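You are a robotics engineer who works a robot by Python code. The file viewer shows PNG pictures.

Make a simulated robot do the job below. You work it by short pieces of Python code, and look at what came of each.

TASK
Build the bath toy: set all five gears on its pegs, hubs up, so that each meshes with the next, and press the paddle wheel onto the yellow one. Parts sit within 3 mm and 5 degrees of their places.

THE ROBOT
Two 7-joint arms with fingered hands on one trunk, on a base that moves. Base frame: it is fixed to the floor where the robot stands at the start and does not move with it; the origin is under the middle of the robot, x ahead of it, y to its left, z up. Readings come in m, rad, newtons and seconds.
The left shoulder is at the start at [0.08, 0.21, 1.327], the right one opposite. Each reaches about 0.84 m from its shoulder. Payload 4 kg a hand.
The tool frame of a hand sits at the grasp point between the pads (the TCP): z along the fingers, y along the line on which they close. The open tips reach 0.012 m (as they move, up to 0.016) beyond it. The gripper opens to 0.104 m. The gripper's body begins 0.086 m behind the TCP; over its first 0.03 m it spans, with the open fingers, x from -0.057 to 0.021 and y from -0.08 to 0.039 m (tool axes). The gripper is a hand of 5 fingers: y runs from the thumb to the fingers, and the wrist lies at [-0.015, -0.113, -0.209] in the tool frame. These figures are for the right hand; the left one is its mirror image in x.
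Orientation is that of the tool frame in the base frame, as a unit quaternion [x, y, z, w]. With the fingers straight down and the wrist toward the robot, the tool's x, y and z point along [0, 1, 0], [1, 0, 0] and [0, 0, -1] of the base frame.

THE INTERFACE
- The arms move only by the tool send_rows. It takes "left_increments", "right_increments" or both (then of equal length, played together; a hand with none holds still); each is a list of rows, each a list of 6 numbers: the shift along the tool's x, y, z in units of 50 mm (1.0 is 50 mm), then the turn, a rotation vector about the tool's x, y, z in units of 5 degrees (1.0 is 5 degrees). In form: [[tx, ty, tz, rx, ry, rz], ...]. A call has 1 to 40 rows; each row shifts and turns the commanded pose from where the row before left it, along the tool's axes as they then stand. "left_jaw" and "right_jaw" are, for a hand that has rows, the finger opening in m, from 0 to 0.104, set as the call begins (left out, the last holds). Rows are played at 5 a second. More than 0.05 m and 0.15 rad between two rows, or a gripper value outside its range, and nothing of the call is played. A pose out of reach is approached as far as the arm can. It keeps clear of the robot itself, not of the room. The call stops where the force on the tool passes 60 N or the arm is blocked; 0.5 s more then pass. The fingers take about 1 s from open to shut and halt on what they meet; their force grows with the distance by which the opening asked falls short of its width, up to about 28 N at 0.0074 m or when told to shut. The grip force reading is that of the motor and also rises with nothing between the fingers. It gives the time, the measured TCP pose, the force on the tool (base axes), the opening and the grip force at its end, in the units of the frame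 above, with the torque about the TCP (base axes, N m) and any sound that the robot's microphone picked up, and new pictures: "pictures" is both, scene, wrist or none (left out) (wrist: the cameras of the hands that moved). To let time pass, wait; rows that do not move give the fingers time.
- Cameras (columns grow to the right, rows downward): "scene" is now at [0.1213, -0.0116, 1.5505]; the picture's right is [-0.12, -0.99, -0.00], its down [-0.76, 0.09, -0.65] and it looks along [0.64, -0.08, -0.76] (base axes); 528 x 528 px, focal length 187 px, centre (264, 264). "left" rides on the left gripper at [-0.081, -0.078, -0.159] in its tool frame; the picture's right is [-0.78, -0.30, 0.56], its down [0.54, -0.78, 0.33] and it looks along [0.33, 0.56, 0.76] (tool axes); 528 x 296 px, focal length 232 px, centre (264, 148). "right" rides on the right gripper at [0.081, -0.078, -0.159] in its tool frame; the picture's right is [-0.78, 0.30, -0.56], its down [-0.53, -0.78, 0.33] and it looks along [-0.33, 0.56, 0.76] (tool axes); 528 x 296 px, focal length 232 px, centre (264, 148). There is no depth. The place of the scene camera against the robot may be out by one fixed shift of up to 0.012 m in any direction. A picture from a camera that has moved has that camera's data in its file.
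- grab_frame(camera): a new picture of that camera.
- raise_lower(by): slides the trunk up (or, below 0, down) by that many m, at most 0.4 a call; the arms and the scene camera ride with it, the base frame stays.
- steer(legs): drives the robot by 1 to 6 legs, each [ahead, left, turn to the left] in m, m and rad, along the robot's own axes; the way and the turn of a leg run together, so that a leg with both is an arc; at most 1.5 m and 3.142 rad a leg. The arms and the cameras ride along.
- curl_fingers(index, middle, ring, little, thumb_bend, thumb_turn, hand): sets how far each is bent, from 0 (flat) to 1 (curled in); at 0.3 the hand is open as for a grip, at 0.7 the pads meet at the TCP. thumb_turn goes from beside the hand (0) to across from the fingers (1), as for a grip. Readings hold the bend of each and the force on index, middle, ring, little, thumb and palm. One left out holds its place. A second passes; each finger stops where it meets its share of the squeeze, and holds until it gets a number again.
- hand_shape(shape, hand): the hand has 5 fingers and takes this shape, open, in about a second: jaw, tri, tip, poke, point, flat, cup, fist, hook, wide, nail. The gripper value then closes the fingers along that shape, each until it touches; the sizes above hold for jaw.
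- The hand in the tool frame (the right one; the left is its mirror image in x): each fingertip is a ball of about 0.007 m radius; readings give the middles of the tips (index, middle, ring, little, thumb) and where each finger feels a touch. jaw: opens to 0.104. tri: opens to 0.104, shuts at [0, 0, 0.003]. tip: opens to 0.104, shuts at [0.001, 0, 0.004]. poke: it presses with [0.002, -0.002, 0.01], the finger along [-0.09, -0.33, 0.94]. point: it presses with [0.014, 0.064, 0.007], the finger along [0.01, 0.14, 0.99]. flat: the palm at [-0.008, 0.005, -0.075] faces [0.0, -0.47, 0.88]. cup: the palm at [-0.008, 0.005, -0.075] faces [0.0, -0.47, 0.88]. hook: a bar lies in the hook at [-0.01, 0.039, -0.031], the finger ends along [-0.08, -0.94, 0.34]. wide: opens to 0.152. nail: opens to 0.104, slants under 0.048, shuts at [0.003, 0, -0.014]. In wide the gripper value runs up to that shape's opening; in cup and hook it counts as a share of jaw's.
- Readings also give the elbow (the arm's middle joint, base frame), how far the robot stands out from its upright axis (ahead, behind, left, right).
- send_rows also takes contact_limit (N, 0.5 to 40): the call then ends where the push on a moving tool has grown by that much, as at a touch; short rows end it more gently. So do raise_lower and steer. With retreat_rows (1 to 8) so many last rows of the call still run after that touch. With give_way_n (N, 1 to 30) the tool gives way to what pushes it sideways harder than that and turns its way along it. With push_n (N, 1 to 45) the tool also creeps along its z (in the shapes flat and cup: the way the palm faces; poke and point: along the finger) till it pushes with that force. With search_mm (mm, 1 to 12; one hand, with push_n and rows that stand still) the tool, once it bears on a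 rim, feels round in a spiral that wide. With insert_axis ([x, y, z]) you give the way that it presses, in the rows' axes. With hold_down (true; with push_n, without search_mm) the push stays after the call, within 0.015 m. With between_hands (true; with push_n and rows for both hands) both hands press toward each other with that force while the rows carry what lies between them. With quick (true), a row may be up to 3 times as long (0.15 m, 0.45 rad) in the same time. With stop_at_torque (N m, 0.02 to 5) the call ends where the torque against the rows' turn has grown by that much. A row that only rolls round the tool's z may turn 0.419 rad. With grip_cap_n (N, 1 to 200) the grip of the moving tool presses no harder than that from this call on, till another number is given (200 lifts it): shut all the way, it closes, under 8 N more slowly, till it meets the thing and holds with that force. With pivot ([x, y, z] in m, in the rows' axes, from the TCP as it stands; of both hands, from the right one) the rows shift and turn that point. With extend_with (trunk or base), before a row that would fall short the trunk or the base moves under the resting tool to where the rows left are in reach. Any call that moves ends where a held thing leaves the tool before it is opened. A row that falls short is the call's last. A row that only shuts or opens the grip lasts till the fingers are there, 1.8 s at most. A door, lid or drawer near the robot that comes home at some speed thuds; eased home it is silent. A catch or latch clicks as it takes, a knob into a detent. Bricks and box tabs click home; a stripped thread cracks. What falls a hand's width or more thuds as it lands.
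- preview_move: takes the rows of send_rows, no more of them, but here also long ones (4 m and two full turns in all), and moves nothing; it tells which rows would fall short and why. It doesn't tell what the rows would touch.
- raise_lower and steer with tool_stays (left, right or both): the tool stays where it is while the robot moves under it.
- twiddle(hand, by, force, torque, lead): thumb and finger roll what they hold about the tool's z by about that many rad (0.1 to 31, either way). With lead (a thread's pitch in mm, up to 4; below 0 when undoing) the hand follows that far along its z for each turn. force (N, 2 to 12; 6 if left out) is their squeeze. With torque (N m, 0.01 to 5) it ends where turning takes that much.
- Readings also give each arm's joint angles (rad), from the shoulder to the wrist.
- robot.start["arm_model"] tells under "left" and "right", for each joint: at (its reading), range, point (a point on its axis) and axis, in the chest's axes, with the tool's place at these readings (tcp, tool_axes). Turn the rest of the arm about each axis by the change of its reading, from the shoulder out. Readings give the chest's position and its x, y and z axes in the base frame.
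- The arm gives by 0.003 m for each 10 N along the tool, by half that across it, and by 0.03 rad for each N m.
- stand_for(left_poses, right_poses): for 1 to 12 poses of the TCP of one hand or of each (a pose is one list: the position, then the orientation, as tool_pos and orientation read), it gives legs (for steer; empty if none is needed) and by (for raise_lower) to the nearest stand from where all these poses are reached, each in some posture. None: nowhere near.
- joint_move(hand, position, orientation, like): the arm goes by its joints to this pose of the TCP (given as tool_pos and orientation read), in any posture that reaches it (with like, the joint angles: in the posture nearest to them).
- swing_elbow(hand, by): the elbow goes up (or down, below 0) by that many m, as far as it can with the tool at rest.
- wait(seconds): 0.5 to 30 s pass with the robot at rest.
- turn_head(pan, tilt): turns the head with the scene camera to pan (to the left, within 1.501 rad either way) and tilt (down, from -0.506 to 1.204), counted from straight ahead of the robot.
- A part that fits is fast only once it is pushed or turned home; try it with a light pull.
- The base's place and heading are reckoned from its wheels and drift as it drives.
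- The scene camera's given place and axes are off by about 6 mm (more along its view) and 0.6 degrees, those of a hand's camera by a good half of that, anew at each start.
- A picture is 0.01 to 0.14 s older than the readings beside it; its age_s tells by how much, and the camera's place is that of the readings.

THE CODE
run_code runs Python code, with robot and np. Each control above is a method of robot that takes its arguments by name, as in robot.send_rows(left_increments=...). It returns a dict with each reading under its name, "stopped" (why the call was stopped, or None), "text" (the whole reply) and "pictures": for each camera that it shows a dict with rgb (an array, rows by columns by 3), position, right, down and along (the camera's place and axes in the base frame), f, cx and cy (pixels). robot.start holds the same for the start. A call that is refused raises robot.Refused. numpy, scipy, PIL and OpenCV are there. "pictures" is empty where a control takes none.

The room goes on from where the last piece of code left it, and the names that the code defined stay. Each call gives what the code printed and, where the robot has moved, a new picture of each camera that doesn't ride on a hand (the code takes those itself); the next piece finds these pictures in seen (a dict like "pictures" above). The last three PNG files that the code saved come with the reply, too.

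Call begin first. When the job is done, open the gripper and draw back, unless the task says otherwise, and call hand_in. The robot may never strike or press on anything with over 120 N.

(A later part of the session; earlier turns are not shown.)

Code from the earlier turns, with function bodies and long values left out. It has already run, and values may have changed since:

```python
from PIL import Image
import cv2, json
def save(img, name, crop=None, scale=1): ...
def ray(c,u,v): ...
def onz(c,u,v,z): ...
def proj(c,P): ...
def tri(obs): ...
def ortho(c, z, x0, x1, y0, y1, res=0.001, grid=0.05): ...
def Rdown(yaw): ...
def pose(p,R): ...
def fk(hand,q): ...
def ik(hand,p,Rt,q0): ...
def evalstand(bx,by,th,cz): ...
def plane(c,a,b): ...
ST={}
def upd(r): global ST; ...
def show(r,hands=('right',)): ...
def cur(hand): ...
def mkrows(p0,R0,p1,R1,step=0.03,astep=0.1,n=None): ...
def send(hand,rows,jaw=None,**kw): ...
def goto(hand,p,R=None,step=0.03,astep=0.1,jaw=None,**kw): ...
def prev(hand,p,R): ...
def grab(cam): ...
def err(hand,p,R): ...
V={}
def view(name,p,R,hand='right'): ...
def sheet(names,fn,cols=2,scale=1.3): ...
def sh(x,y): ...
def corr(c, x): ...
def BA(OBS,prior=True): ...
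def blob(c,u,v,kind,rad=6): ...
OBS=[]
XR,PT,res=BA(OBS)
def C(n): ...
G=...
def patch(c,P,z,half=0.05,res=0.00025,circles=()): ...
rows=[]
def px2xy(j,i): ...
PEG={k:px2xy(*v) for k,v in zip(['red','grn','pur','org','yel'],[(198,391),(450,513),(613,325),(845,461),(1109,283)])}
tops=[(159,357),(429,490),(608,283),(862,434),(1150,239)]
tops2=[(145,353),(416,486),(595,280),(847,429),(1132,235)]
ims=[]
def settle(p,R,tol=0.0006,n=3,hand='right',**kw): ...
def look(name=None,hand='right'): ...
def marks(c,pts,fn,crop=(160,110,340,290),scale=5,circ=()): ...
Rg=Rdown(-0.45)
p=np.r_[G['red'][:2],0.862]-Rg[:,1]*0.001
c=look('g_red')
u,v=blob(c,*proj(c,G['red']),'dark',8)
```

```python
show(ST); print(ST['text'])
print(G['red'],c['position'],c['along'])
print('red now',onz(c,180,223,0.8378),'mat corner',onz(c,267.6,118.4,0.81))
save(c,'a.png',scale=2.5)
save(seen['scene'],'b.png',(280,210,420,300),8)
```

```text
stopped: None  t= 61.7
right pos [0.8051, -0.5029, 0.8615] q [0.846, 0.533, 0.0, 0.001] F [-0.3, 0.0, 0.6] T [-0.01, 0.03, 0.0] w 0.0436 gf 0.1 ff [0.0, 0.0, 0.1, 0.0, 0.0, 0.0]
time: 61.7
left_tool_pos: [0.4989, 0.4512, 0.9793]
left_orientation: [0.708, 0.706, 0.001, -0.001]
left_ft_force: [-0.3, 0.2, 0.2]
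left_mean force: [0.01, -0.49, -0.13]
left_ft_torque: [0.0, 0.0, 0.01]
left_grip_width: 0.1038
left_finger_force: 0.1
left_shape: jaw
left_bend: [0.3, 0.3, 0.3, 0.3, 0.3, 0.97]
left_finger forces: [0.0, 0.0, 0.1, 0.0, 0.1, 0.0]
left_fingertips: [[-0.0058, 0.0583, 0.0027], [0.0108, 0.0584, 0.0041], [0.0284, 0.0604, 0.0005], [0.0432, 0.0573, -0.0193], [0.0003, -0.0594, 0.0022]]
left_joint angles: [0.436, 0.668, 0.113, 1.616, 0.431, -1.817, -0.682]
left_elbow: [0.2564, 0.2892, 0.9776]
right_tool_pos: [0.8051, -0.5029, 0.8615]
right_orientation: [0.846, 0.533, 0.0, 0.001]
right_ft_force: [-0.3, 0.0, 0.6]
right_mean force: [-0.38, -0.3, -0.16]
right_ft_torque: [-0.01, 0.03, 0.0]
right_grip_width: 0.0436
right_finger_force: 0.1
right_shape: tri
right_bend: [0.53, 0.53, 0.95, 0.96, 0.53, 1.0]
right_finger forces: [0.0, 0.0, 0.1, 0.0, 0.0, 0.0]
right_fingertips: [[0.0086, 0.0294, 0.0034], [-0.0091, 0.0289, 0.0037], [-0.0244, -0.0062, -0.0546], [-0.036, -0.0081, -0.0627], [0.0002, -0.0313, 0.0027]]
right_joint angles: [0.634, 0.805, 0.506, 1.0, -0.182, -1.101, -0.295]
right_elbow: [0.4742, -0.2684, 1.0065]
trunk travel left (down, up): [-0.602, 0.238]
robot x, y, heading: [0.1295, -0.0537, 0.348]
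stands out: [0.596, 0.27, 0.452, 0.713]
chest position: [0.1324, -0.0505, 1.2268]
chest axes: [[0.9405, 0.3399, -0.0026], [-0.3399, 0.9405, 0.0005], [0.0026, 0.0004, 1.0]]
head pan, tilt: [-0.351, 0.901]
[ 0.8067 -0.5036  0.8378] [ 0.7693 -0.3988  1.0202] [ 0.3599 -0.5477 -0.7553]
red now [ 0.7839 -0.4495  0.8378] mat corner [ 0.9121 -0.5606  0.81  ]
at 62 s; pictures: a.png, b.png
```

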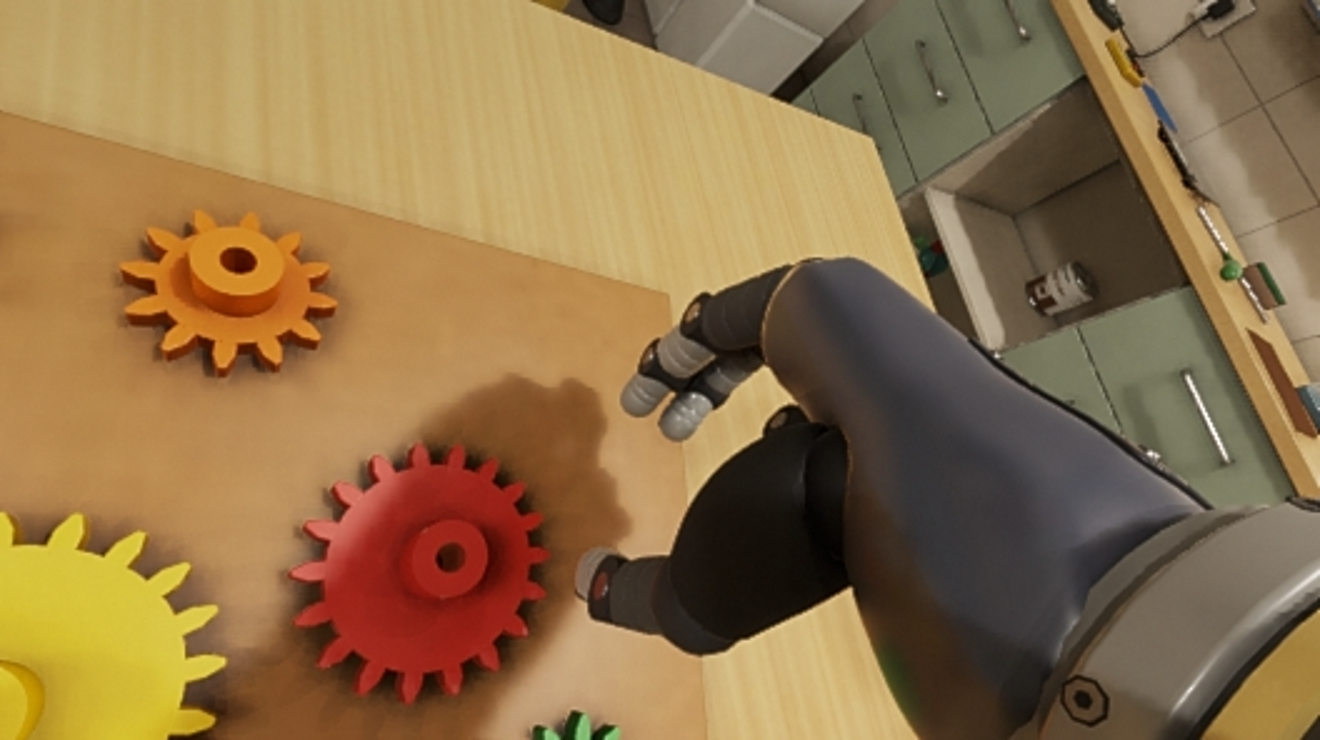

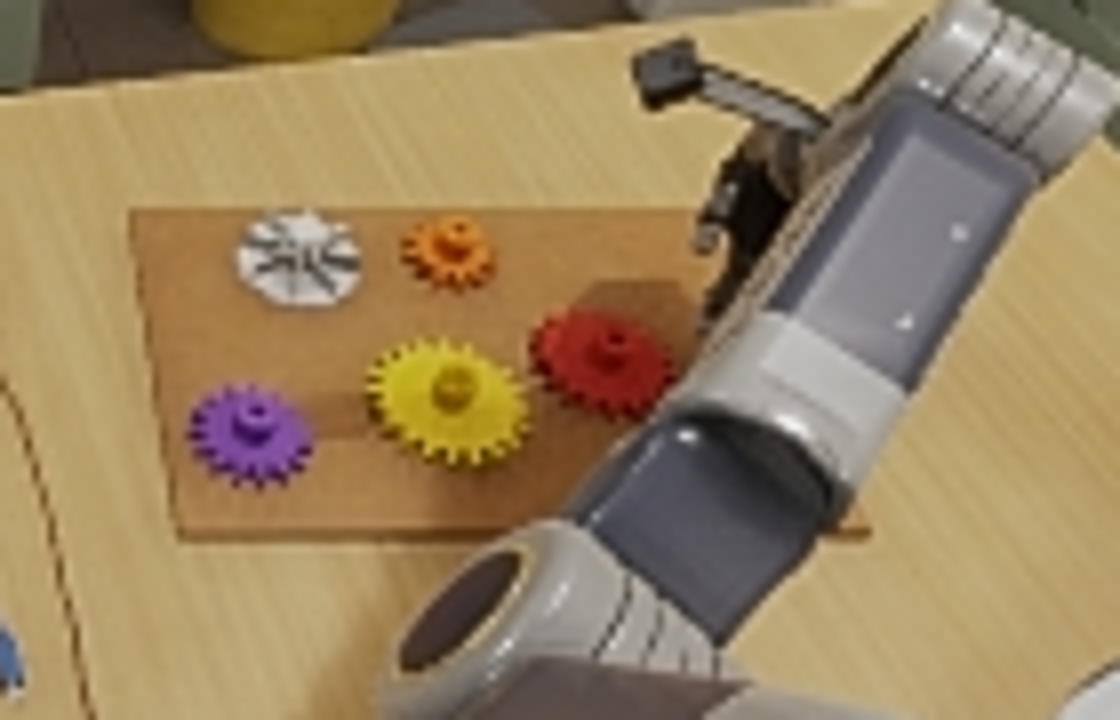

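```python
u,v=blob(c,180,223,'dark',8); G['red']=onz(c,u,v,0.8378); print(G['red'])
print('orange now',onz(c,*blob(c,238/2.5,261/2.5,'dark',8),0.8378))
p=np.r_[G['red'][:2],0.862]-Rg[:,1]*0.001
goto('right',p+[0,0,0.01],Rg,step=0.015); goto('right',p,Rg,step=0.015)
c=look('g_red'); show(ST)
marks(c,[G['red']],'a.png',circ=[(G['red'],0.011),(np.r_[G['red'][:2],0.8175],0.0397)])
```

```text
[ 0.7837 -0.4495  0.8378]
orange now [ 0.8668 -0.3856  0.8378]
stopped: None  t= 64.2
right pos [0.7832, -0.4499, 0.8611] q [0.847, 0.531, 0.0, -0.003] F [-0.7, 0.1, 0.2] T [-0.04, 0.03, -0.01] w 0.0436 gf 0.1 ff [0.0, 0.1, 0.0, 0.0, 0.0, 0.0]
at 64 s; pictures: scene, a.png
```

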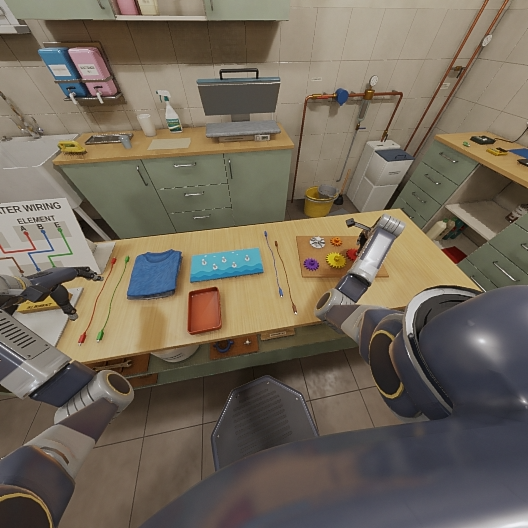

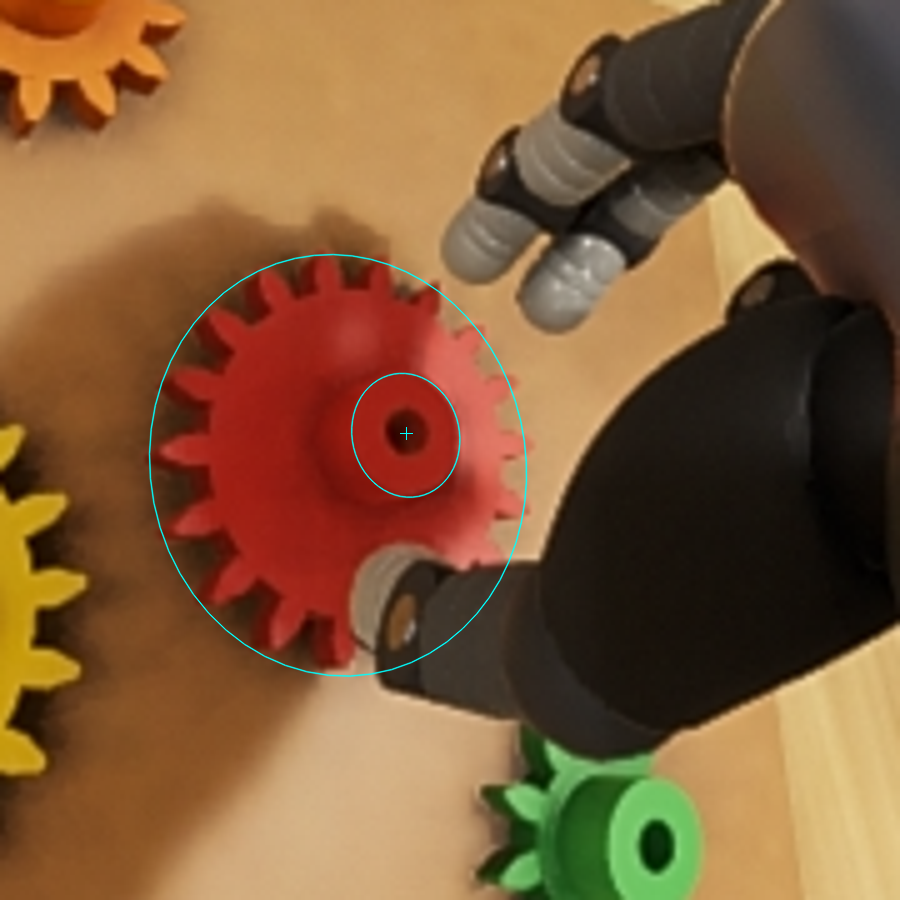

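```python
def tipsw(hand='right'):
    p,R=cur(hand); return np.array(ST[hand+'_fingertips'])@R.T+p
print((proj(c,tipsw()[[0,1,4]])-[160,110])*5)
p0,R0=cur('right')
r=goto('right',np.r_[p[:2],0.838],Rg,step=0.008,contact_limit=3); show(r)
r=goto('right',np.r_[p[:2],0.822],Rg,step=0.0015,contact_limit=2.5); show(r)
c=look('g_red2'); show(ST); print(ST['right_mean force'],tipsw()[[0,1,4]])
marks(c,[G['red']]+list(tipsw()[[0,1,4]]),'a.png',circ=[(G['red'],0.011),(np.r_[G['red'][:2],0.8205],0.0397)])
```

```text
[[481.6212 247.3148]
 [555.7338 300.3757]
 [402.2043 598.8331]]
stopped: None  t= 65.7
right pos [0.7824, -0.4495, 0.8377] q [0.847, 0.532, -0.002, -0.001] F [-0.5, -0.4, 0.4] T [0.02, 0.01, -0.02] w 0.0436 gf 0.1 ff [0.0, 0.0, 0.0, 0.0, 0.0, 0.1]
STOPPED: stopped in row 9 (right hand): the force on the tool changed by as much as was asked; the commanded pose now lies on the row's line, as far along as the tool got
stopped: stopped in row 9 (right hand): the force on the tool changed by as much as was asked; the commanded pose now lies on the row's line, as far along as the tool got  t= 67.9
right pos [0.7835, -0.4491, 0.8321] q [0.847, 0.531, 0.0, 0.002] F [0.4, -0.3, -0.6] T [0.02, 0.0, 0.01] w 0.0441 gf 0.0 ff [0.0, 0.1, 0.0, 0.0, 0.0, 0.0]
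stopped: None  t= 68.4
right pos [0.7835, -0.4491, 0.8321] q [0.847, 0.531, 0.001, 0.003] F [0.8, 0.0, 0.2] T [0.01, -0.02, 0.01] w 0.0441 gf 0.0 ff [0.0, 0.1, 0.1, 0.1, 0.0, 0.0]
[-0.34, 0.21, 0.16] [[ 0.8137 -0.4542  0.8289]
 [ 0.8056 -0.4699  0.8286]
 [ 0.7554 -0.4353  0.8292]]
at 68 s; pictures: scene, a.png
```

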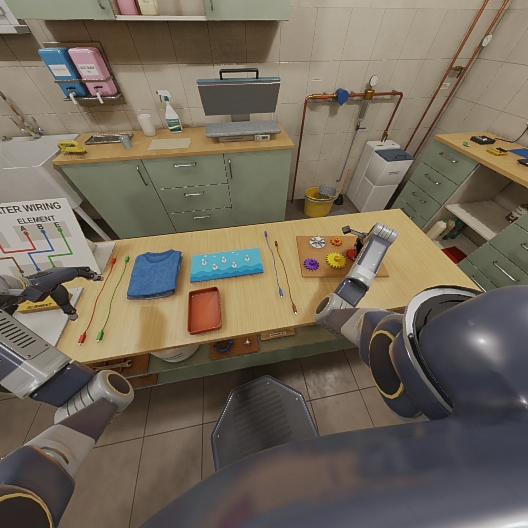

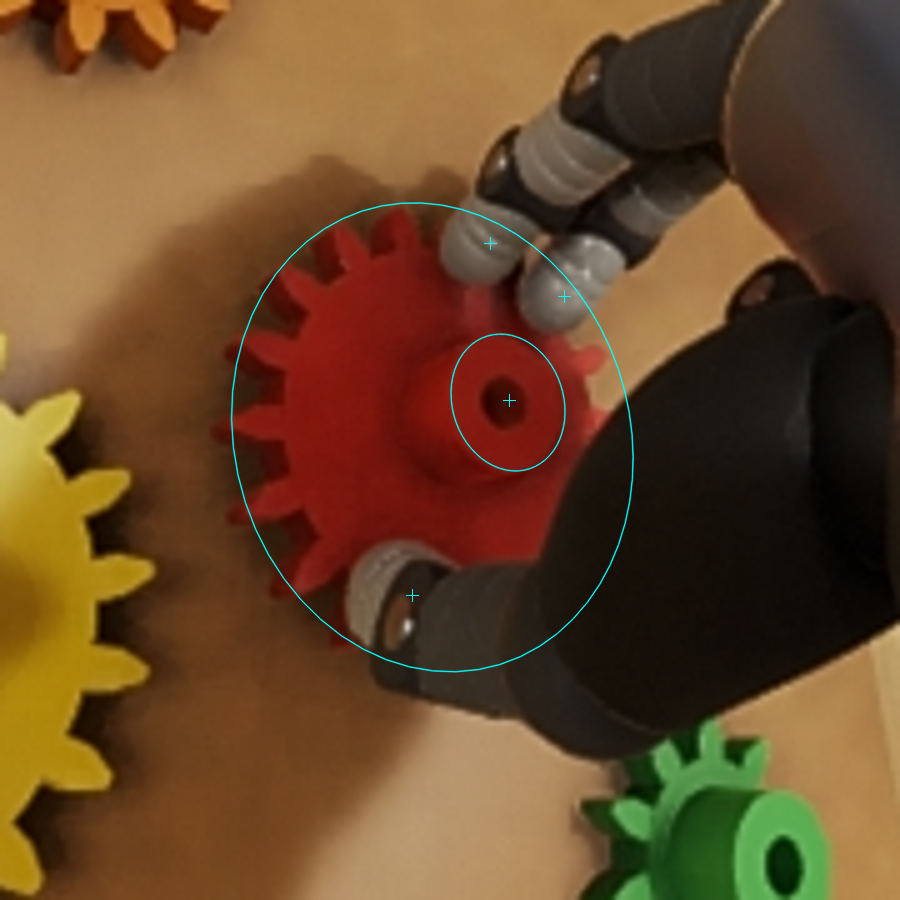

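```python
r=send('right',[[0]*6]*8,jaw=0.0,grip_cap_n=15); show(r); print(r['right_fingertips'])
c1=look('h_red0'); show(ST)
im1=marks(c1,[G['red']],None,crop=(190,130,320,260),scale=5)
p0,R0=cur('right')
r=goto('right',p0+[0,0,0.04],R0,step=0.008); show(r); print(r['right_fingertips'])
c2=look('h_red1')
im2=marks(c2,[],None,crop=(190,130,320,260),scale=5)
save(np.hstack([im1,im2]),'a.png')
print(blob(c1,261,190,'dark',7),blob(c2,261,190,'dark',7))
```

```text
stopped: None  t= 71.0
right pos [0.7834, -0.4492, 0.8322] q [0.847, 0.531, 0.001, 0.003] F [0.0, -0.1, 0.1] T [0.05, 0.01, -0.02] w 0.0102 gf 10.8 ff [2.6, 7.7, 0.1, 0.1, 8.4, 0.1]
right_touch [[0.0027, -0.0009, 0.0031], [-0.0065, 0.0085, 0.0038], None, None, [-0.0008, -0.0112, 0.0017]]
[[0.0078, -0.0004, 0.0032], [-0.0078, 0.0127, 0.0039], [-0.0242, -0.007, -0.0634], [-0.036, -0.0074, -0.0677], [-0.0001, -0.0153, 0.0023]]
stopped: None  t= 71.5
right pos [0.7835, -0.449, 0.8323] q [0.847, 0.531, 0.001, 0.003] F [-0.3, -0.1, -0.8] T [-0.03, -0.04, 0.0] w 0.0096 gf 10.3 ff [2.4, 7.6, 0.0, 0.0, 8.4, 0.0]
right_touch [[0.0012, -0.002, 0.0027], [-0.007, 0.0078, 0.0049], None, None, [-0.0017, -0.0106, 0.0016]]
stopped: None  t= 73.2
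right pos [0.7833, -0.4488, 0.8708] q [0.847, 0.531, 0.001, 0.003] F [-0.3, -0.5, 0.4] T [0.0, 0.01, 0.02] w 0.0091 gf 12.7 ff [1.9, 9.4, 0.0, 0.1, 9.7, 0.1]
right_touch [[0.0024, -0.0019, 0.0028], [-0.0068, 0.0073, 0.0043], None, None, [-0.001, -0.0107, 0.002]]
[[0.0083, -0.0015, 0.0029], [-0.0089, 0.0129, 0.0043], [-0.0247, -0.0041, -0.0655], [-0.0374, -0.0056, -0.0711], [-0.0001, -0.0153, 0.0023]]
(np.float64(262.6270096386411), np.float64(181.81698820464774)) (np.float64(261.7156368183509), np.float64(182.41607117104718))
at 74 s; pictures: scene, a.png
```

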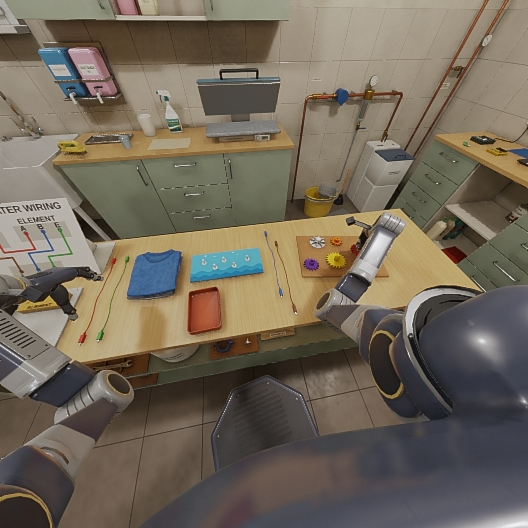

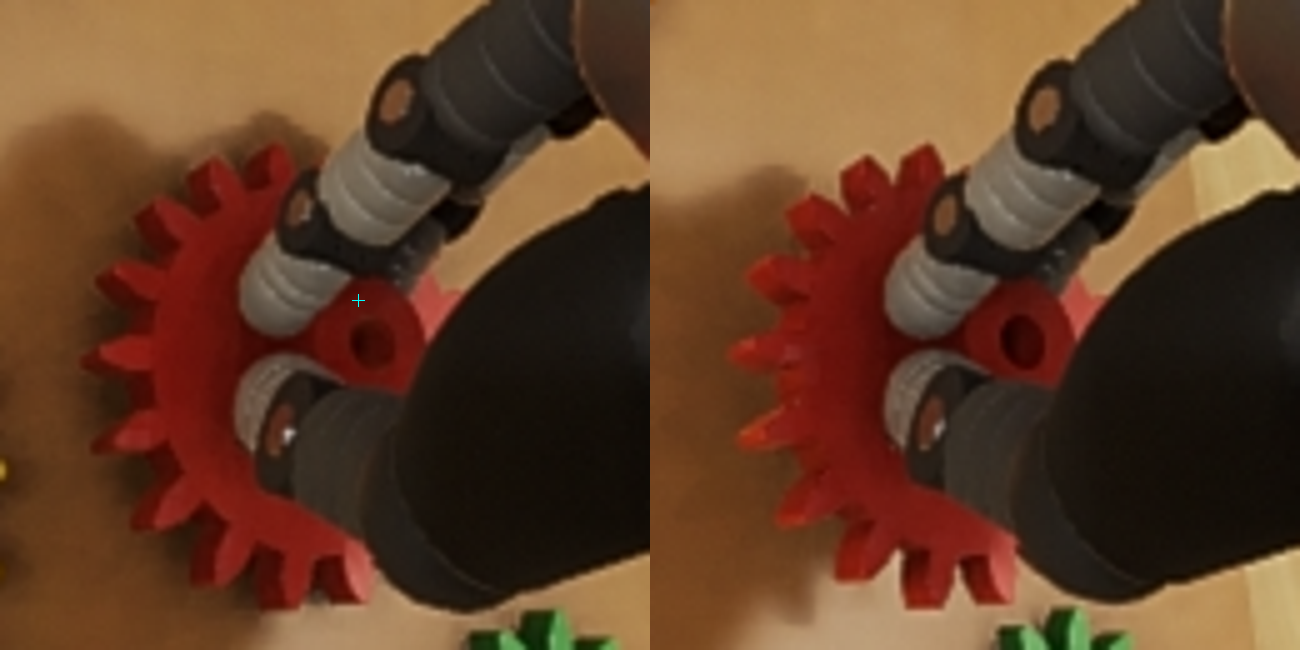

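```python
p1,R1=cur('right')
r=goto('right',np.r_[p1[:2],0.838],R0,step=0.008,contact_limit=4)
r=goto('right',np.r_[p1[:2],0.8305],R0,step=0.0015,contact_limit=2.5); show(r)
r=send('right',[[0]*6]*5,jaw=0.04,grip_cap_n=200); show(r)
p1,R1=cur('right')
goto('right',np.r_[p1[:2],0.86],Rg,step=0.008)
c=look('g_red3')
ZH=0.837
u,v=blob(c,*proj(c,np.r_[G['red'][:2],ZH]+Rg@np.array([-0.006,-0.003,0])),'dark',8); Q=onz(c,u,v,ZH); print(Q)
marks(c,[Q]+list(tipsw()[[0,1,4]]),'a.png',circ=[(Q,0.011),(np.r_[Q[:2],0.8205],0.0397)])
```

```text
STOPPED: stopped in row 5 (right hand): the held thing left the tool; the commanded pose is now the measured one
stopped: None  t= 78.4
right pos [0.7826, -0.4475, 0.8291] q [0.847, 0.531, 0.001, 0.003] F [-0.7, -0.9, -0.2] T [-0.02, 0.01, -0.02] w 0.0 gf 14.9 ff [0.0, 0.1, 0.0, 0.0, 0.0, 0.1]
stopped: None  t= 80.4
right pos [0.7825, -0.4474, 0.8291] q [0.847, 0.531, 0.001, 0.003] F [-0.3, -0.1, -0.5] T [0.0, -0.02, 0.0] w 0.0407 gf 0.2 ff [0.1, 0.0, 0.0, 0.0, 0.0, 0.0]
[ 0.7842 -0.4482  0.837 ]
at 82 s; pictures: scene, a.png
```

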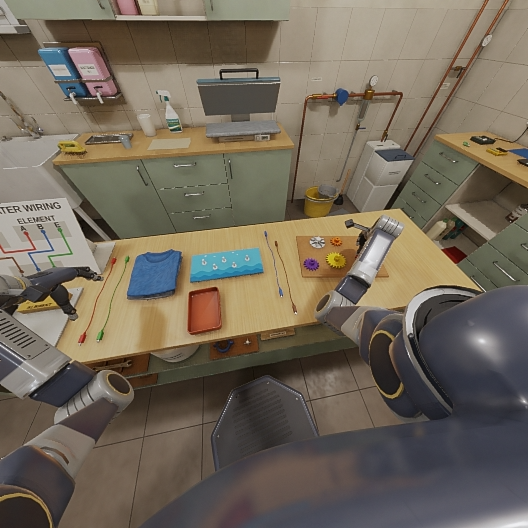

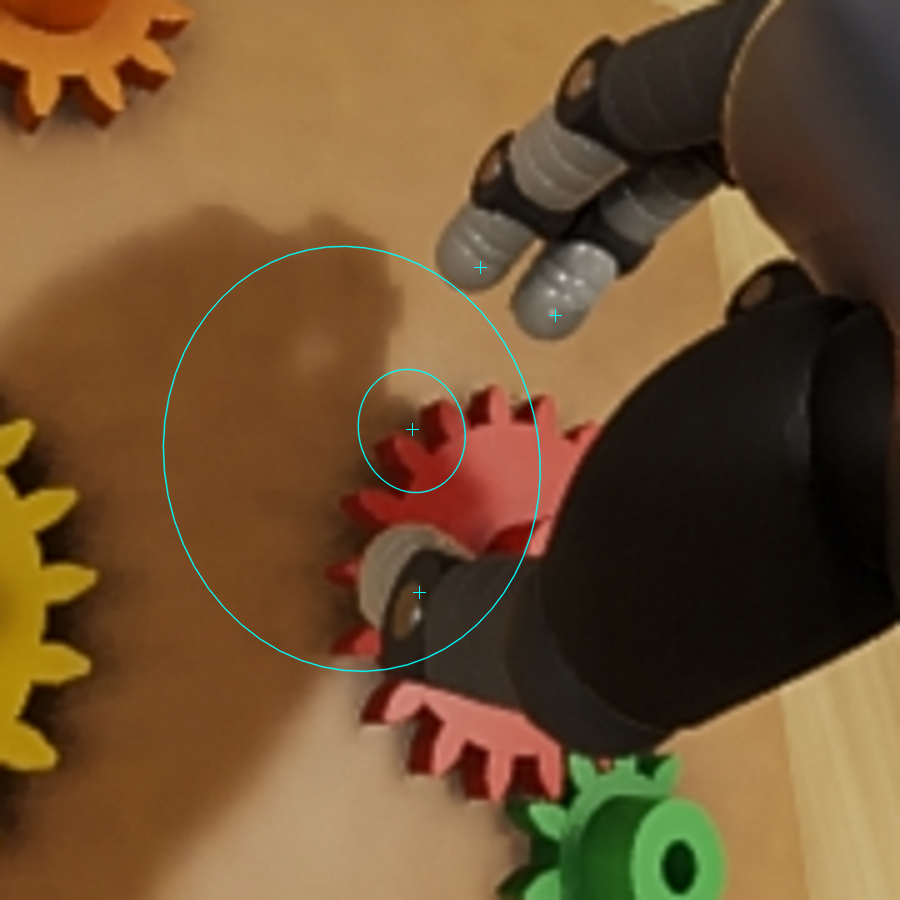

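```python
goto('right',[0.78,-0.45,0.92],Rg,step=0.015)
goto('right',[0.76,-0.56,0.92],Rg,step=0.03)
c=look('m9'); save(c,'a.png',scale=2.5)
save(ortho(c,0.8205,0.66,0.86,-0.58,-0.34,0.00025,0.02),'b.png')
```

```text
at 85 s; pictures: scene, a.png, b.png
```

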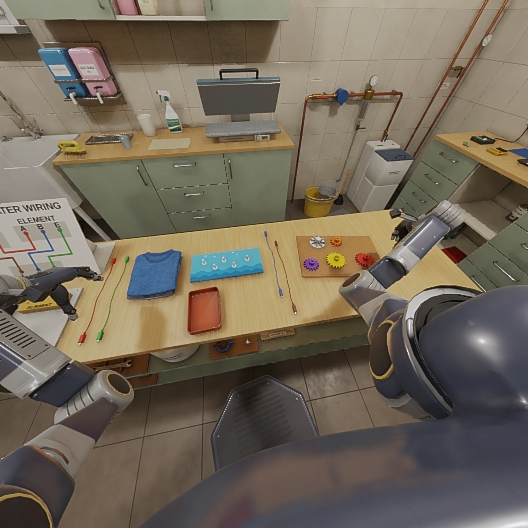

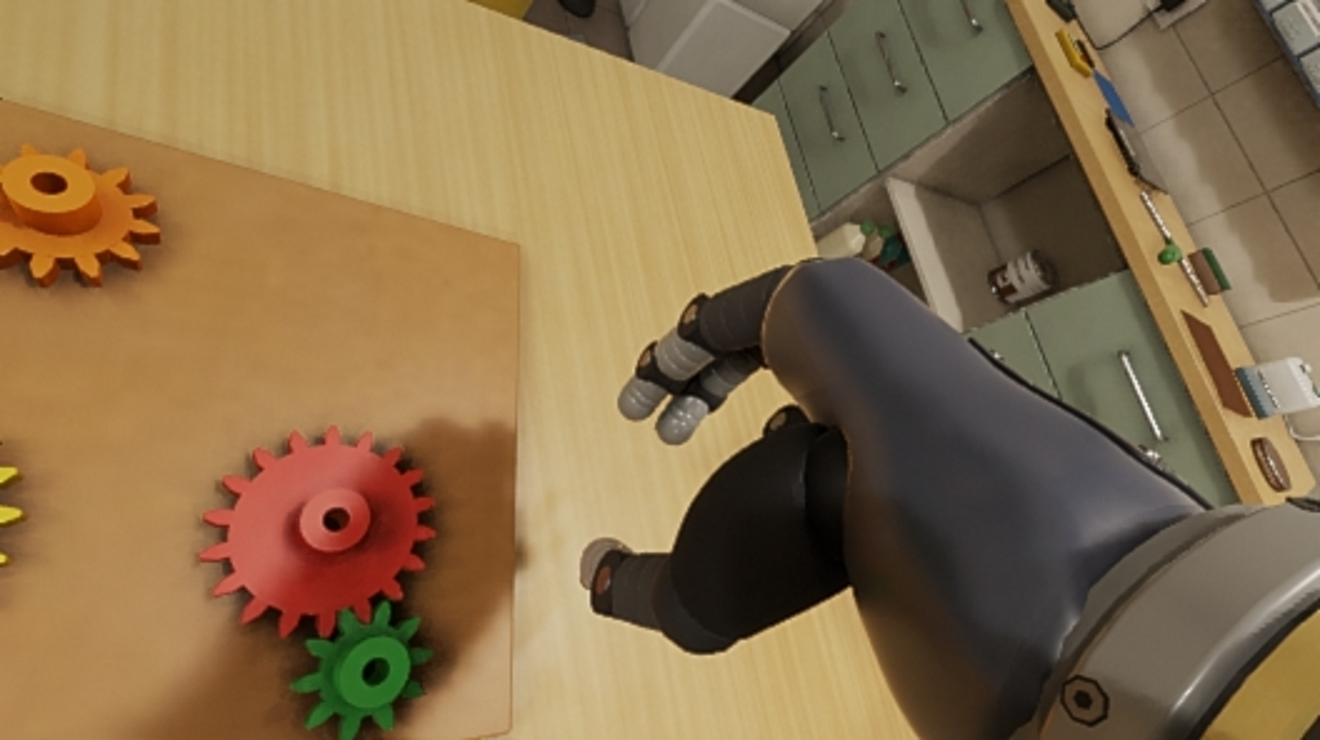

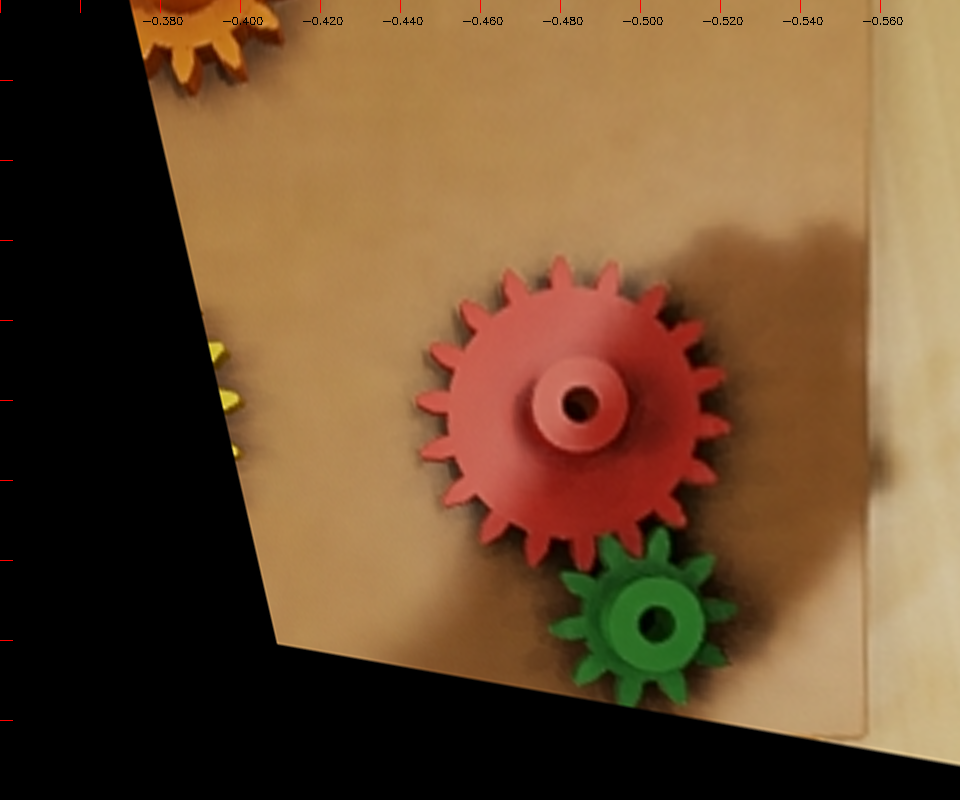

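```python
def bore(c,guess,z,rad=8):
    u,v=blob(c,*proj(c,np.r_[guess[:2],z]),'dark',rad); return onz(c,u,v,z)
G['red']=onz(c,*blob(c,336/2.5,518/2.5,'dark',8),ZH); G['grn']=onz(c,*blob(c,375/2.5,670/2.5,'dark',8),ZH); print(G['red'],G['grn'])
p=np.r_[G['red'][:2],0.862]-Rg[:,1]*0.001
goto('right',p+[0,0,0.04],Rg); goto('right',p,Rg,step=0.01)
c=look(); Q=bore(c,G['red'],ZH); print(Q)
im1=marks(c,[Q],None,crop=(180,130,320,270),circ=[(Q,0.011),(np.r_[Q[:2],0.8205],0.0397)])
if np.linalg.norm(Q-G['red'])<0.003:
    p=np.r_[Q[:2],0.8325]-Rg[:,1]*0.001
    r=goto('right',p,Rg,step=0.005,contact_limit=3); show(r)
    c=look(); Q=bore(c,Q,ZH); pp,RR=cur('right'); print(Q,'hub in tool',RR.T@(Q-pp))
    im2=marks(c,[Q],None,crop=(180,130,320,270),circ=[(Q,0.011),(np.r_[Q[:2],0.8205],0.0397)])
    save(np.hstack([im1,im2]),'a.png')
    for w in (0.024,0.020):
        r=send('right',[[0]*6]*4,jaw=w); show(r); print(r['right_fingertips'])
```

```text
[ 0.7566 -0.4831  0.837 ] [ 0.7052 -0.5008  0.837 ]
[ 0.7582 -0.4828  0.837 ]
stopped: None  t= 89.7
right pos [0.7569, -0.4836, 0.8322] q [0.847, 0.532, 0.001, -0.003] F [-0.2, -0.4, 0.3] T [-0.01, 0.03, -0.03] w 0.0407 gf 0.1 ff [0.1, 0.4, 0.0, 0.0, 0.0, 0.0]
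right_touch [None, [-0.0125, 0.0261, 0.0125], None, None, None]
[ 0.7578 -0.4823  0.837 ] hub in tool [ 0.0016  0.0003 -0.0047]
stopped: None  t= 92.0
right pos [0.7569, -0.4837, 0.8323] q [0.847, 0.532, 0.002, -0.004] F [0.2, -1.0, 0.4] T [-0.01, 0.0, 0.0] w 0.0235 gf 0.1 ff [0.0, 0.1, 0.0, 0.0, 0.0, 0.1]
[[0.0089, 0.0186, 0.0048], [-0.0087, 0.0193, 0.0039], [-0.0253, -0.0066, -0.0545], [-0.0356, -0.0088, -0.0619], [-0.0004, -0.0207, 0.0026]]
stopped: None  t= 93.1
right pos [0.7569, -0.4837, 0.8323] q [0.847, 0.532, 0.002, -0.004] F [-0.1, -0.3, -0.1] T [0.0, -0.01, 0.02] w 0.0204 gf 0.2 ff [0.1, 0.1, 0.0, 0.0, 0.0, 0.0]
[[0.009, 0.0164, 0.0033], [-0.009, 0.0171, 0.0041], [-0.0251, -0.0073, -0.0567], [-0.0372, -0.0081, -0.0621], [0.0001, -0.0182, 0.0027]]
at 93 s; pictures: scene, a.png
```

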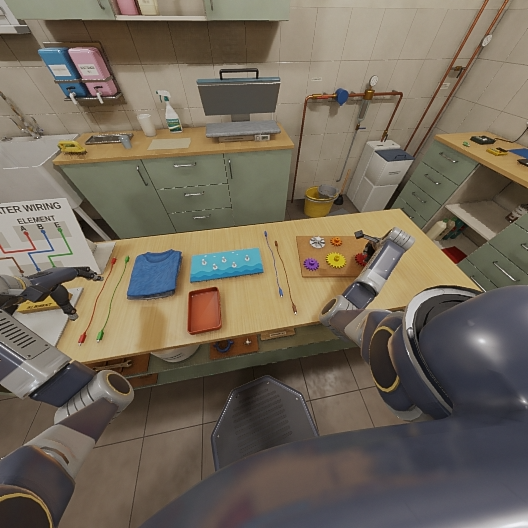

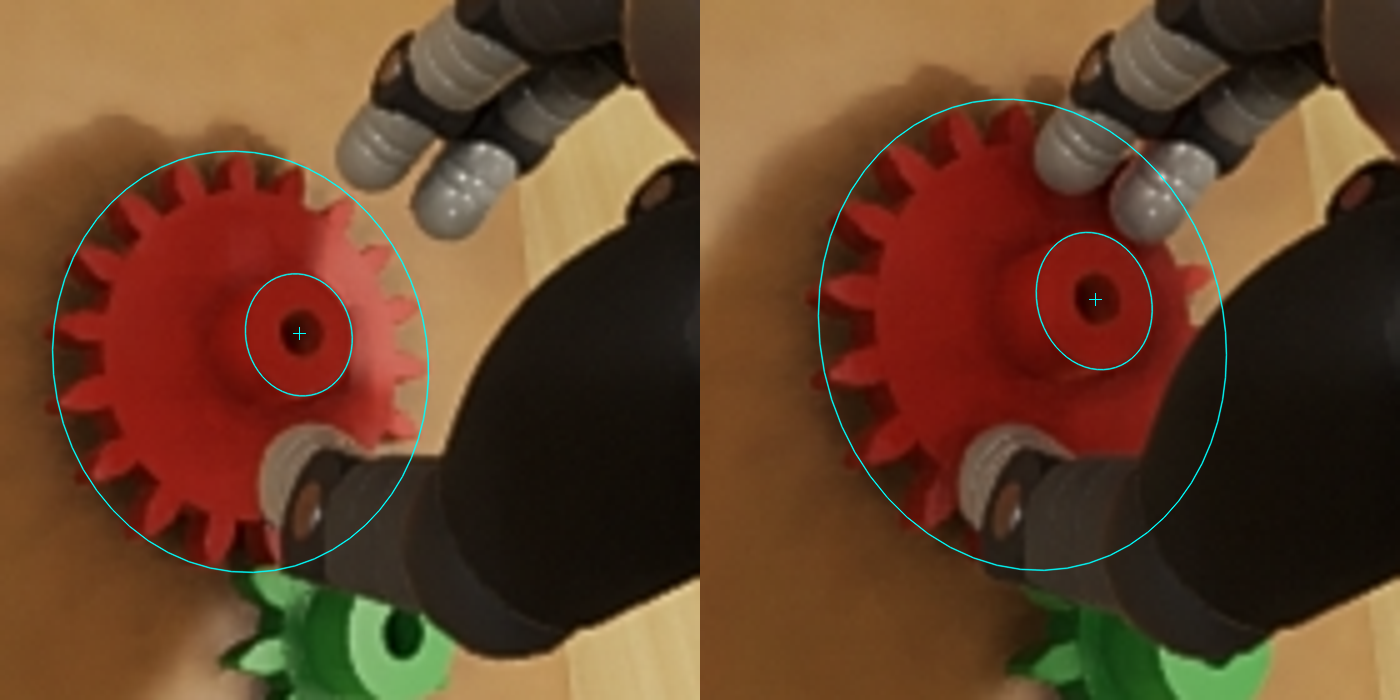

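```python
pp,RR=cur('right')
r=goto('right',pp+[0,0,0.0015],RR)
r=send('right',[[0]*6]*5,jaw=0.016); show(r); print(r['right_fingertips'])
r=upd(robot.wait(seconds=2)); show(r); print(r['right_fingertips'])
c=look(); marks(c,[Q],'a.png',crop=(180,130,320,270),circ=[(Q,0.011),(np.r_[Q[:2],0.8205],0.0397)])
```

```text
stopped: None  t= 95.0
right pos [0.7556, -0.4827, 0.8331] q [0.847, 0.532, 0.002, -0.004] F [-0.3, 0.2, 0.3] T [0.01, 0.01, 0.02] w 0.0175 gf 4.7 ff [2.8, 3.3, 0.0, 0.0, 4.3, 0.0]
right_touch [[0.0052, 0.0123, 0.0024], [-0.0059, 0.0101, 0.0035], None, None, [0.0009, -0.0086, 0.0012]]
[[0.0085, 0.0147, 0.003], [-0.0089, 0.0144, 0.0026], [-0.025, -0.006, -0.0645], [-0.0356, -0.0073, -0.0685], [0.0001, -0.0143, 0.0025]]
stopped: None  t= 97.0
right pos [0.7556, -0.4827, 0.8334] q [0.847, 0.532, 0.002, -0.004] F [0.1, -0.9, -0.2] T [0.0, -0.02, -0.03] w 0.0161 gf 2.1 ff [2.0, 1.9, 0.1, 0.0, 2.4, 0.1]
right_touch [[0.0049, 0.0114, 0.0041], [-0.0055, 0.0108, 0.0035], None, None, [0.0018, -0.0079, 0.0033]]
[[0.0093, 0.0158, 0.0039], [-0.0085, 0.0148, 0.0043], [-0.0246, -0.0049, -0.0613], [-0.0375, -0.0064, -0.0683], [-0.0005, -0.015, 0.0032]]
at 98 s; pictures: scene, a.png
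```

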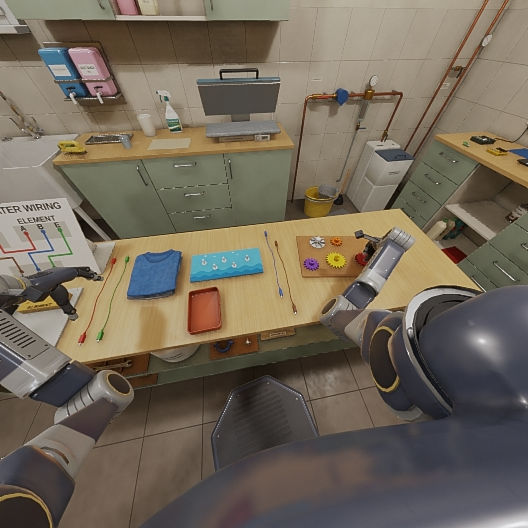

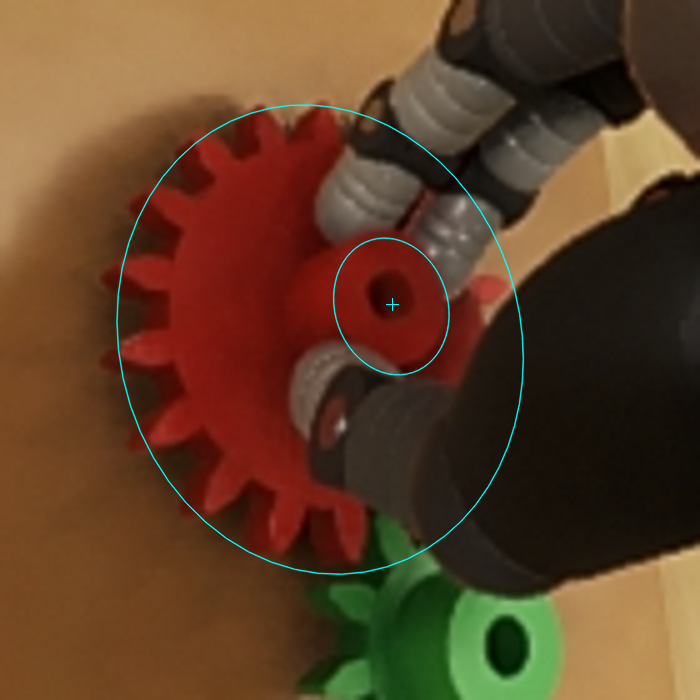

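```python
def gs():
    print('w',ST['right_grip_width'],'gf',ST['right_finger_force'],'ff',ST['right_finger forces'],'tips',[ST['right_fingertips'][i] for i in (0,1,4)])
r=send('right',[[0]*6]*5,jaw=0.0128); gs()
for i in range(3):
    r=upd(robot.wait(seconds=1.5)); gs()
c=look(); marks(c,[Q],'a.png',crop=(180,130,320,270),circ=[(Q,0.011),(np.r_[Q[:2],0.8205],0.0397)])
```

```text
w 0.0162 gf 13.0 ff [6.9, 7.8, 0.0, 0.0, 10.3, 0.0] tips [[0.0094, 0.0147, 0.0035], [-0.0088, 0.0147, 0.004], [-0.0005, -0.0126, 0.002]]
w 0.0163 gf 13.6 ff [7.8, 8.6, 0.0, 0.0, 10.4, 0.0] tips [[0.0084, 0.0145, 0.0027], [-0.0089, 0.0147, 0.003], [-0.0005, -0.0126, 0.002]]
w 0.0167 gf 14.3 ff [5.7, 6.2, 0.0, 0.0, 10.7, 0.0] tips [[0.0088, 0.0148, 0.0027], [-0.0089, 0.0147, 0.003], [-0.0005, -0.0126, 0.002]]
w 0.0166 gf 14.5 ff [5.6, 6.5, 0.1, 0.0, 10.8, 0.0] tips [[0.0088, 0.0148, 0.0027], [-0.0089, 0.0147, 0.003], [-0.0005, -0.0126, 0.002]]
at 104 s; pictures: scene, a.png
```

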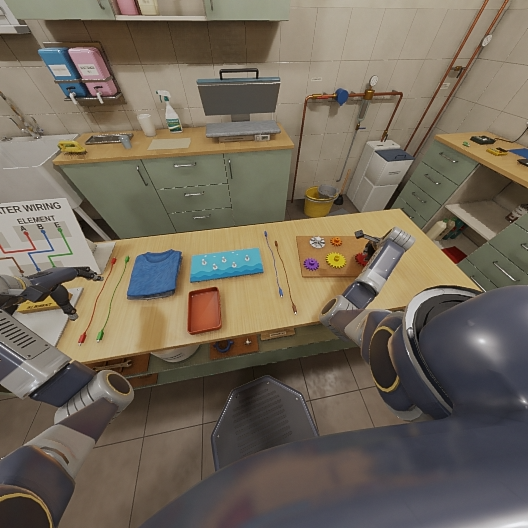

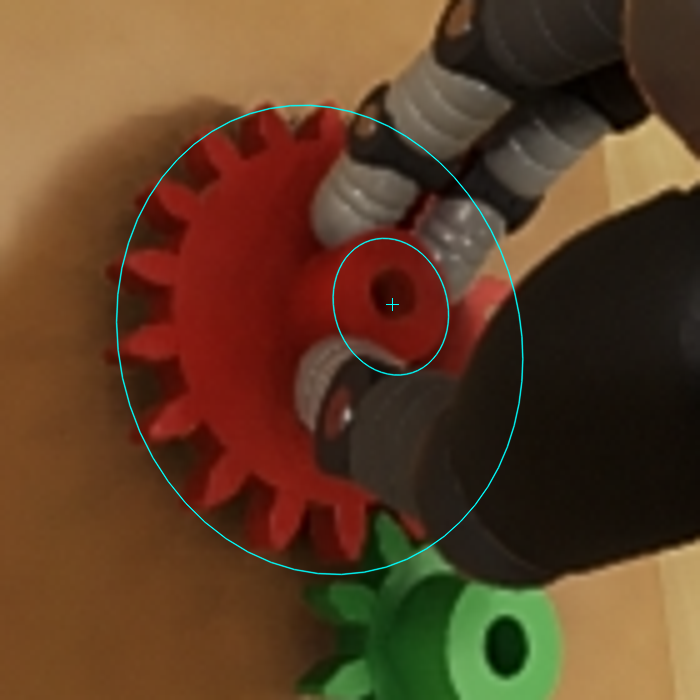

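```python
cA=look('hA_red'); pA,RA=cur('right')
r=goto('right',pA+[0,0,0.02],RA,step=0.004); gs()
r=goto('right',pA+[0,0,0.07],RA,step=0.012); gs()
cB=look('hB_red'); gs()
def totool(c):
    p,R=c['tool']; o=dict(c); o['position']=R.T@(c['position']-p)
    for k in('right','down','along'): o[k]=R.T@c[k]
    return o
TC=[totool(corr(V[n],XR)) for n in V if 'tool' in V[n] and n[0] in 'mbgh']
print(np.mean([t['position'] for t in TC],0),np.std([t['position'] for t in TC],0),np.std([t['along'] for t in TC],0))
TCAM=dict(TC[0])
for k in('position','right','down','along'): TCAM[k]=np.mean([t[k] for t in TC],0)
def tc(c): o=dict(TCAM); o['rgb']=c['rgb']; return o
def toolpose(c):
    # tool pose from the (finer) camera reading
    A=np.stack([c['right'],c['down'],c['along']],1); B=np.stack([TCAM['right'],TCAM['down'],TCAM['along']],1)
    U,_,Vt=np.linalg.svd(A@B.T); R=U@Vt
    return c['position']-R@TCAM['position'],R
cr=(180,130,320,270)
a=marks(cA,[],None,crop=cr); b=marks(cB,[],None,crop=cr)
save(np.hstack([a,b]),'a.png'); save(np.dstack([a[...,0],b[...,0],b[...,0]]),'b.png')
print(blob(cA,258.5,188.5,'dark',8),blob(cB,258.5,188.5,'dark',8))
```

```text
w 0.0163 gf 12.8 ff [6.9, 7.4, 0.0, 0.0, 11.1, 0.0] tips [[0.0098, 0.0147, 0.0032], [-0.0089, 0.0147, 0.003], [-0.0005, -0.0126, 0.002]]
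w 0.0162 gf 11.8 ff [6.1, 6.7, 0.0, 0.0, 7.8, 0.1] tips [[0.0092, 0.0154, 0.0038], [-0.0081, 0.0151, 0.0045], [-0.0001, -0.0147, 0.0023]]
w 0.0161 gf 9.6 ff [7.3, 7.4, 0.1, 0.0, 10.1, 0.1] tips [[0.0082, 0.0146, 0.0031], [-0.009, 0.0135, 0.0044], [-0.0001, -0.0134, 0.0011]]
[ 0.0789 -0.0756 -0.1595] [0.0006 0.001  0.0009] [0.0013 0.0008 0.0008]
(np.float64(258.32136278258287), np.float64(188.84490923511981)) (np.float64(258.3370629212769), np.float64(189.3044955016663))
at 108 s; pictures: scene, a.png, b.png
```

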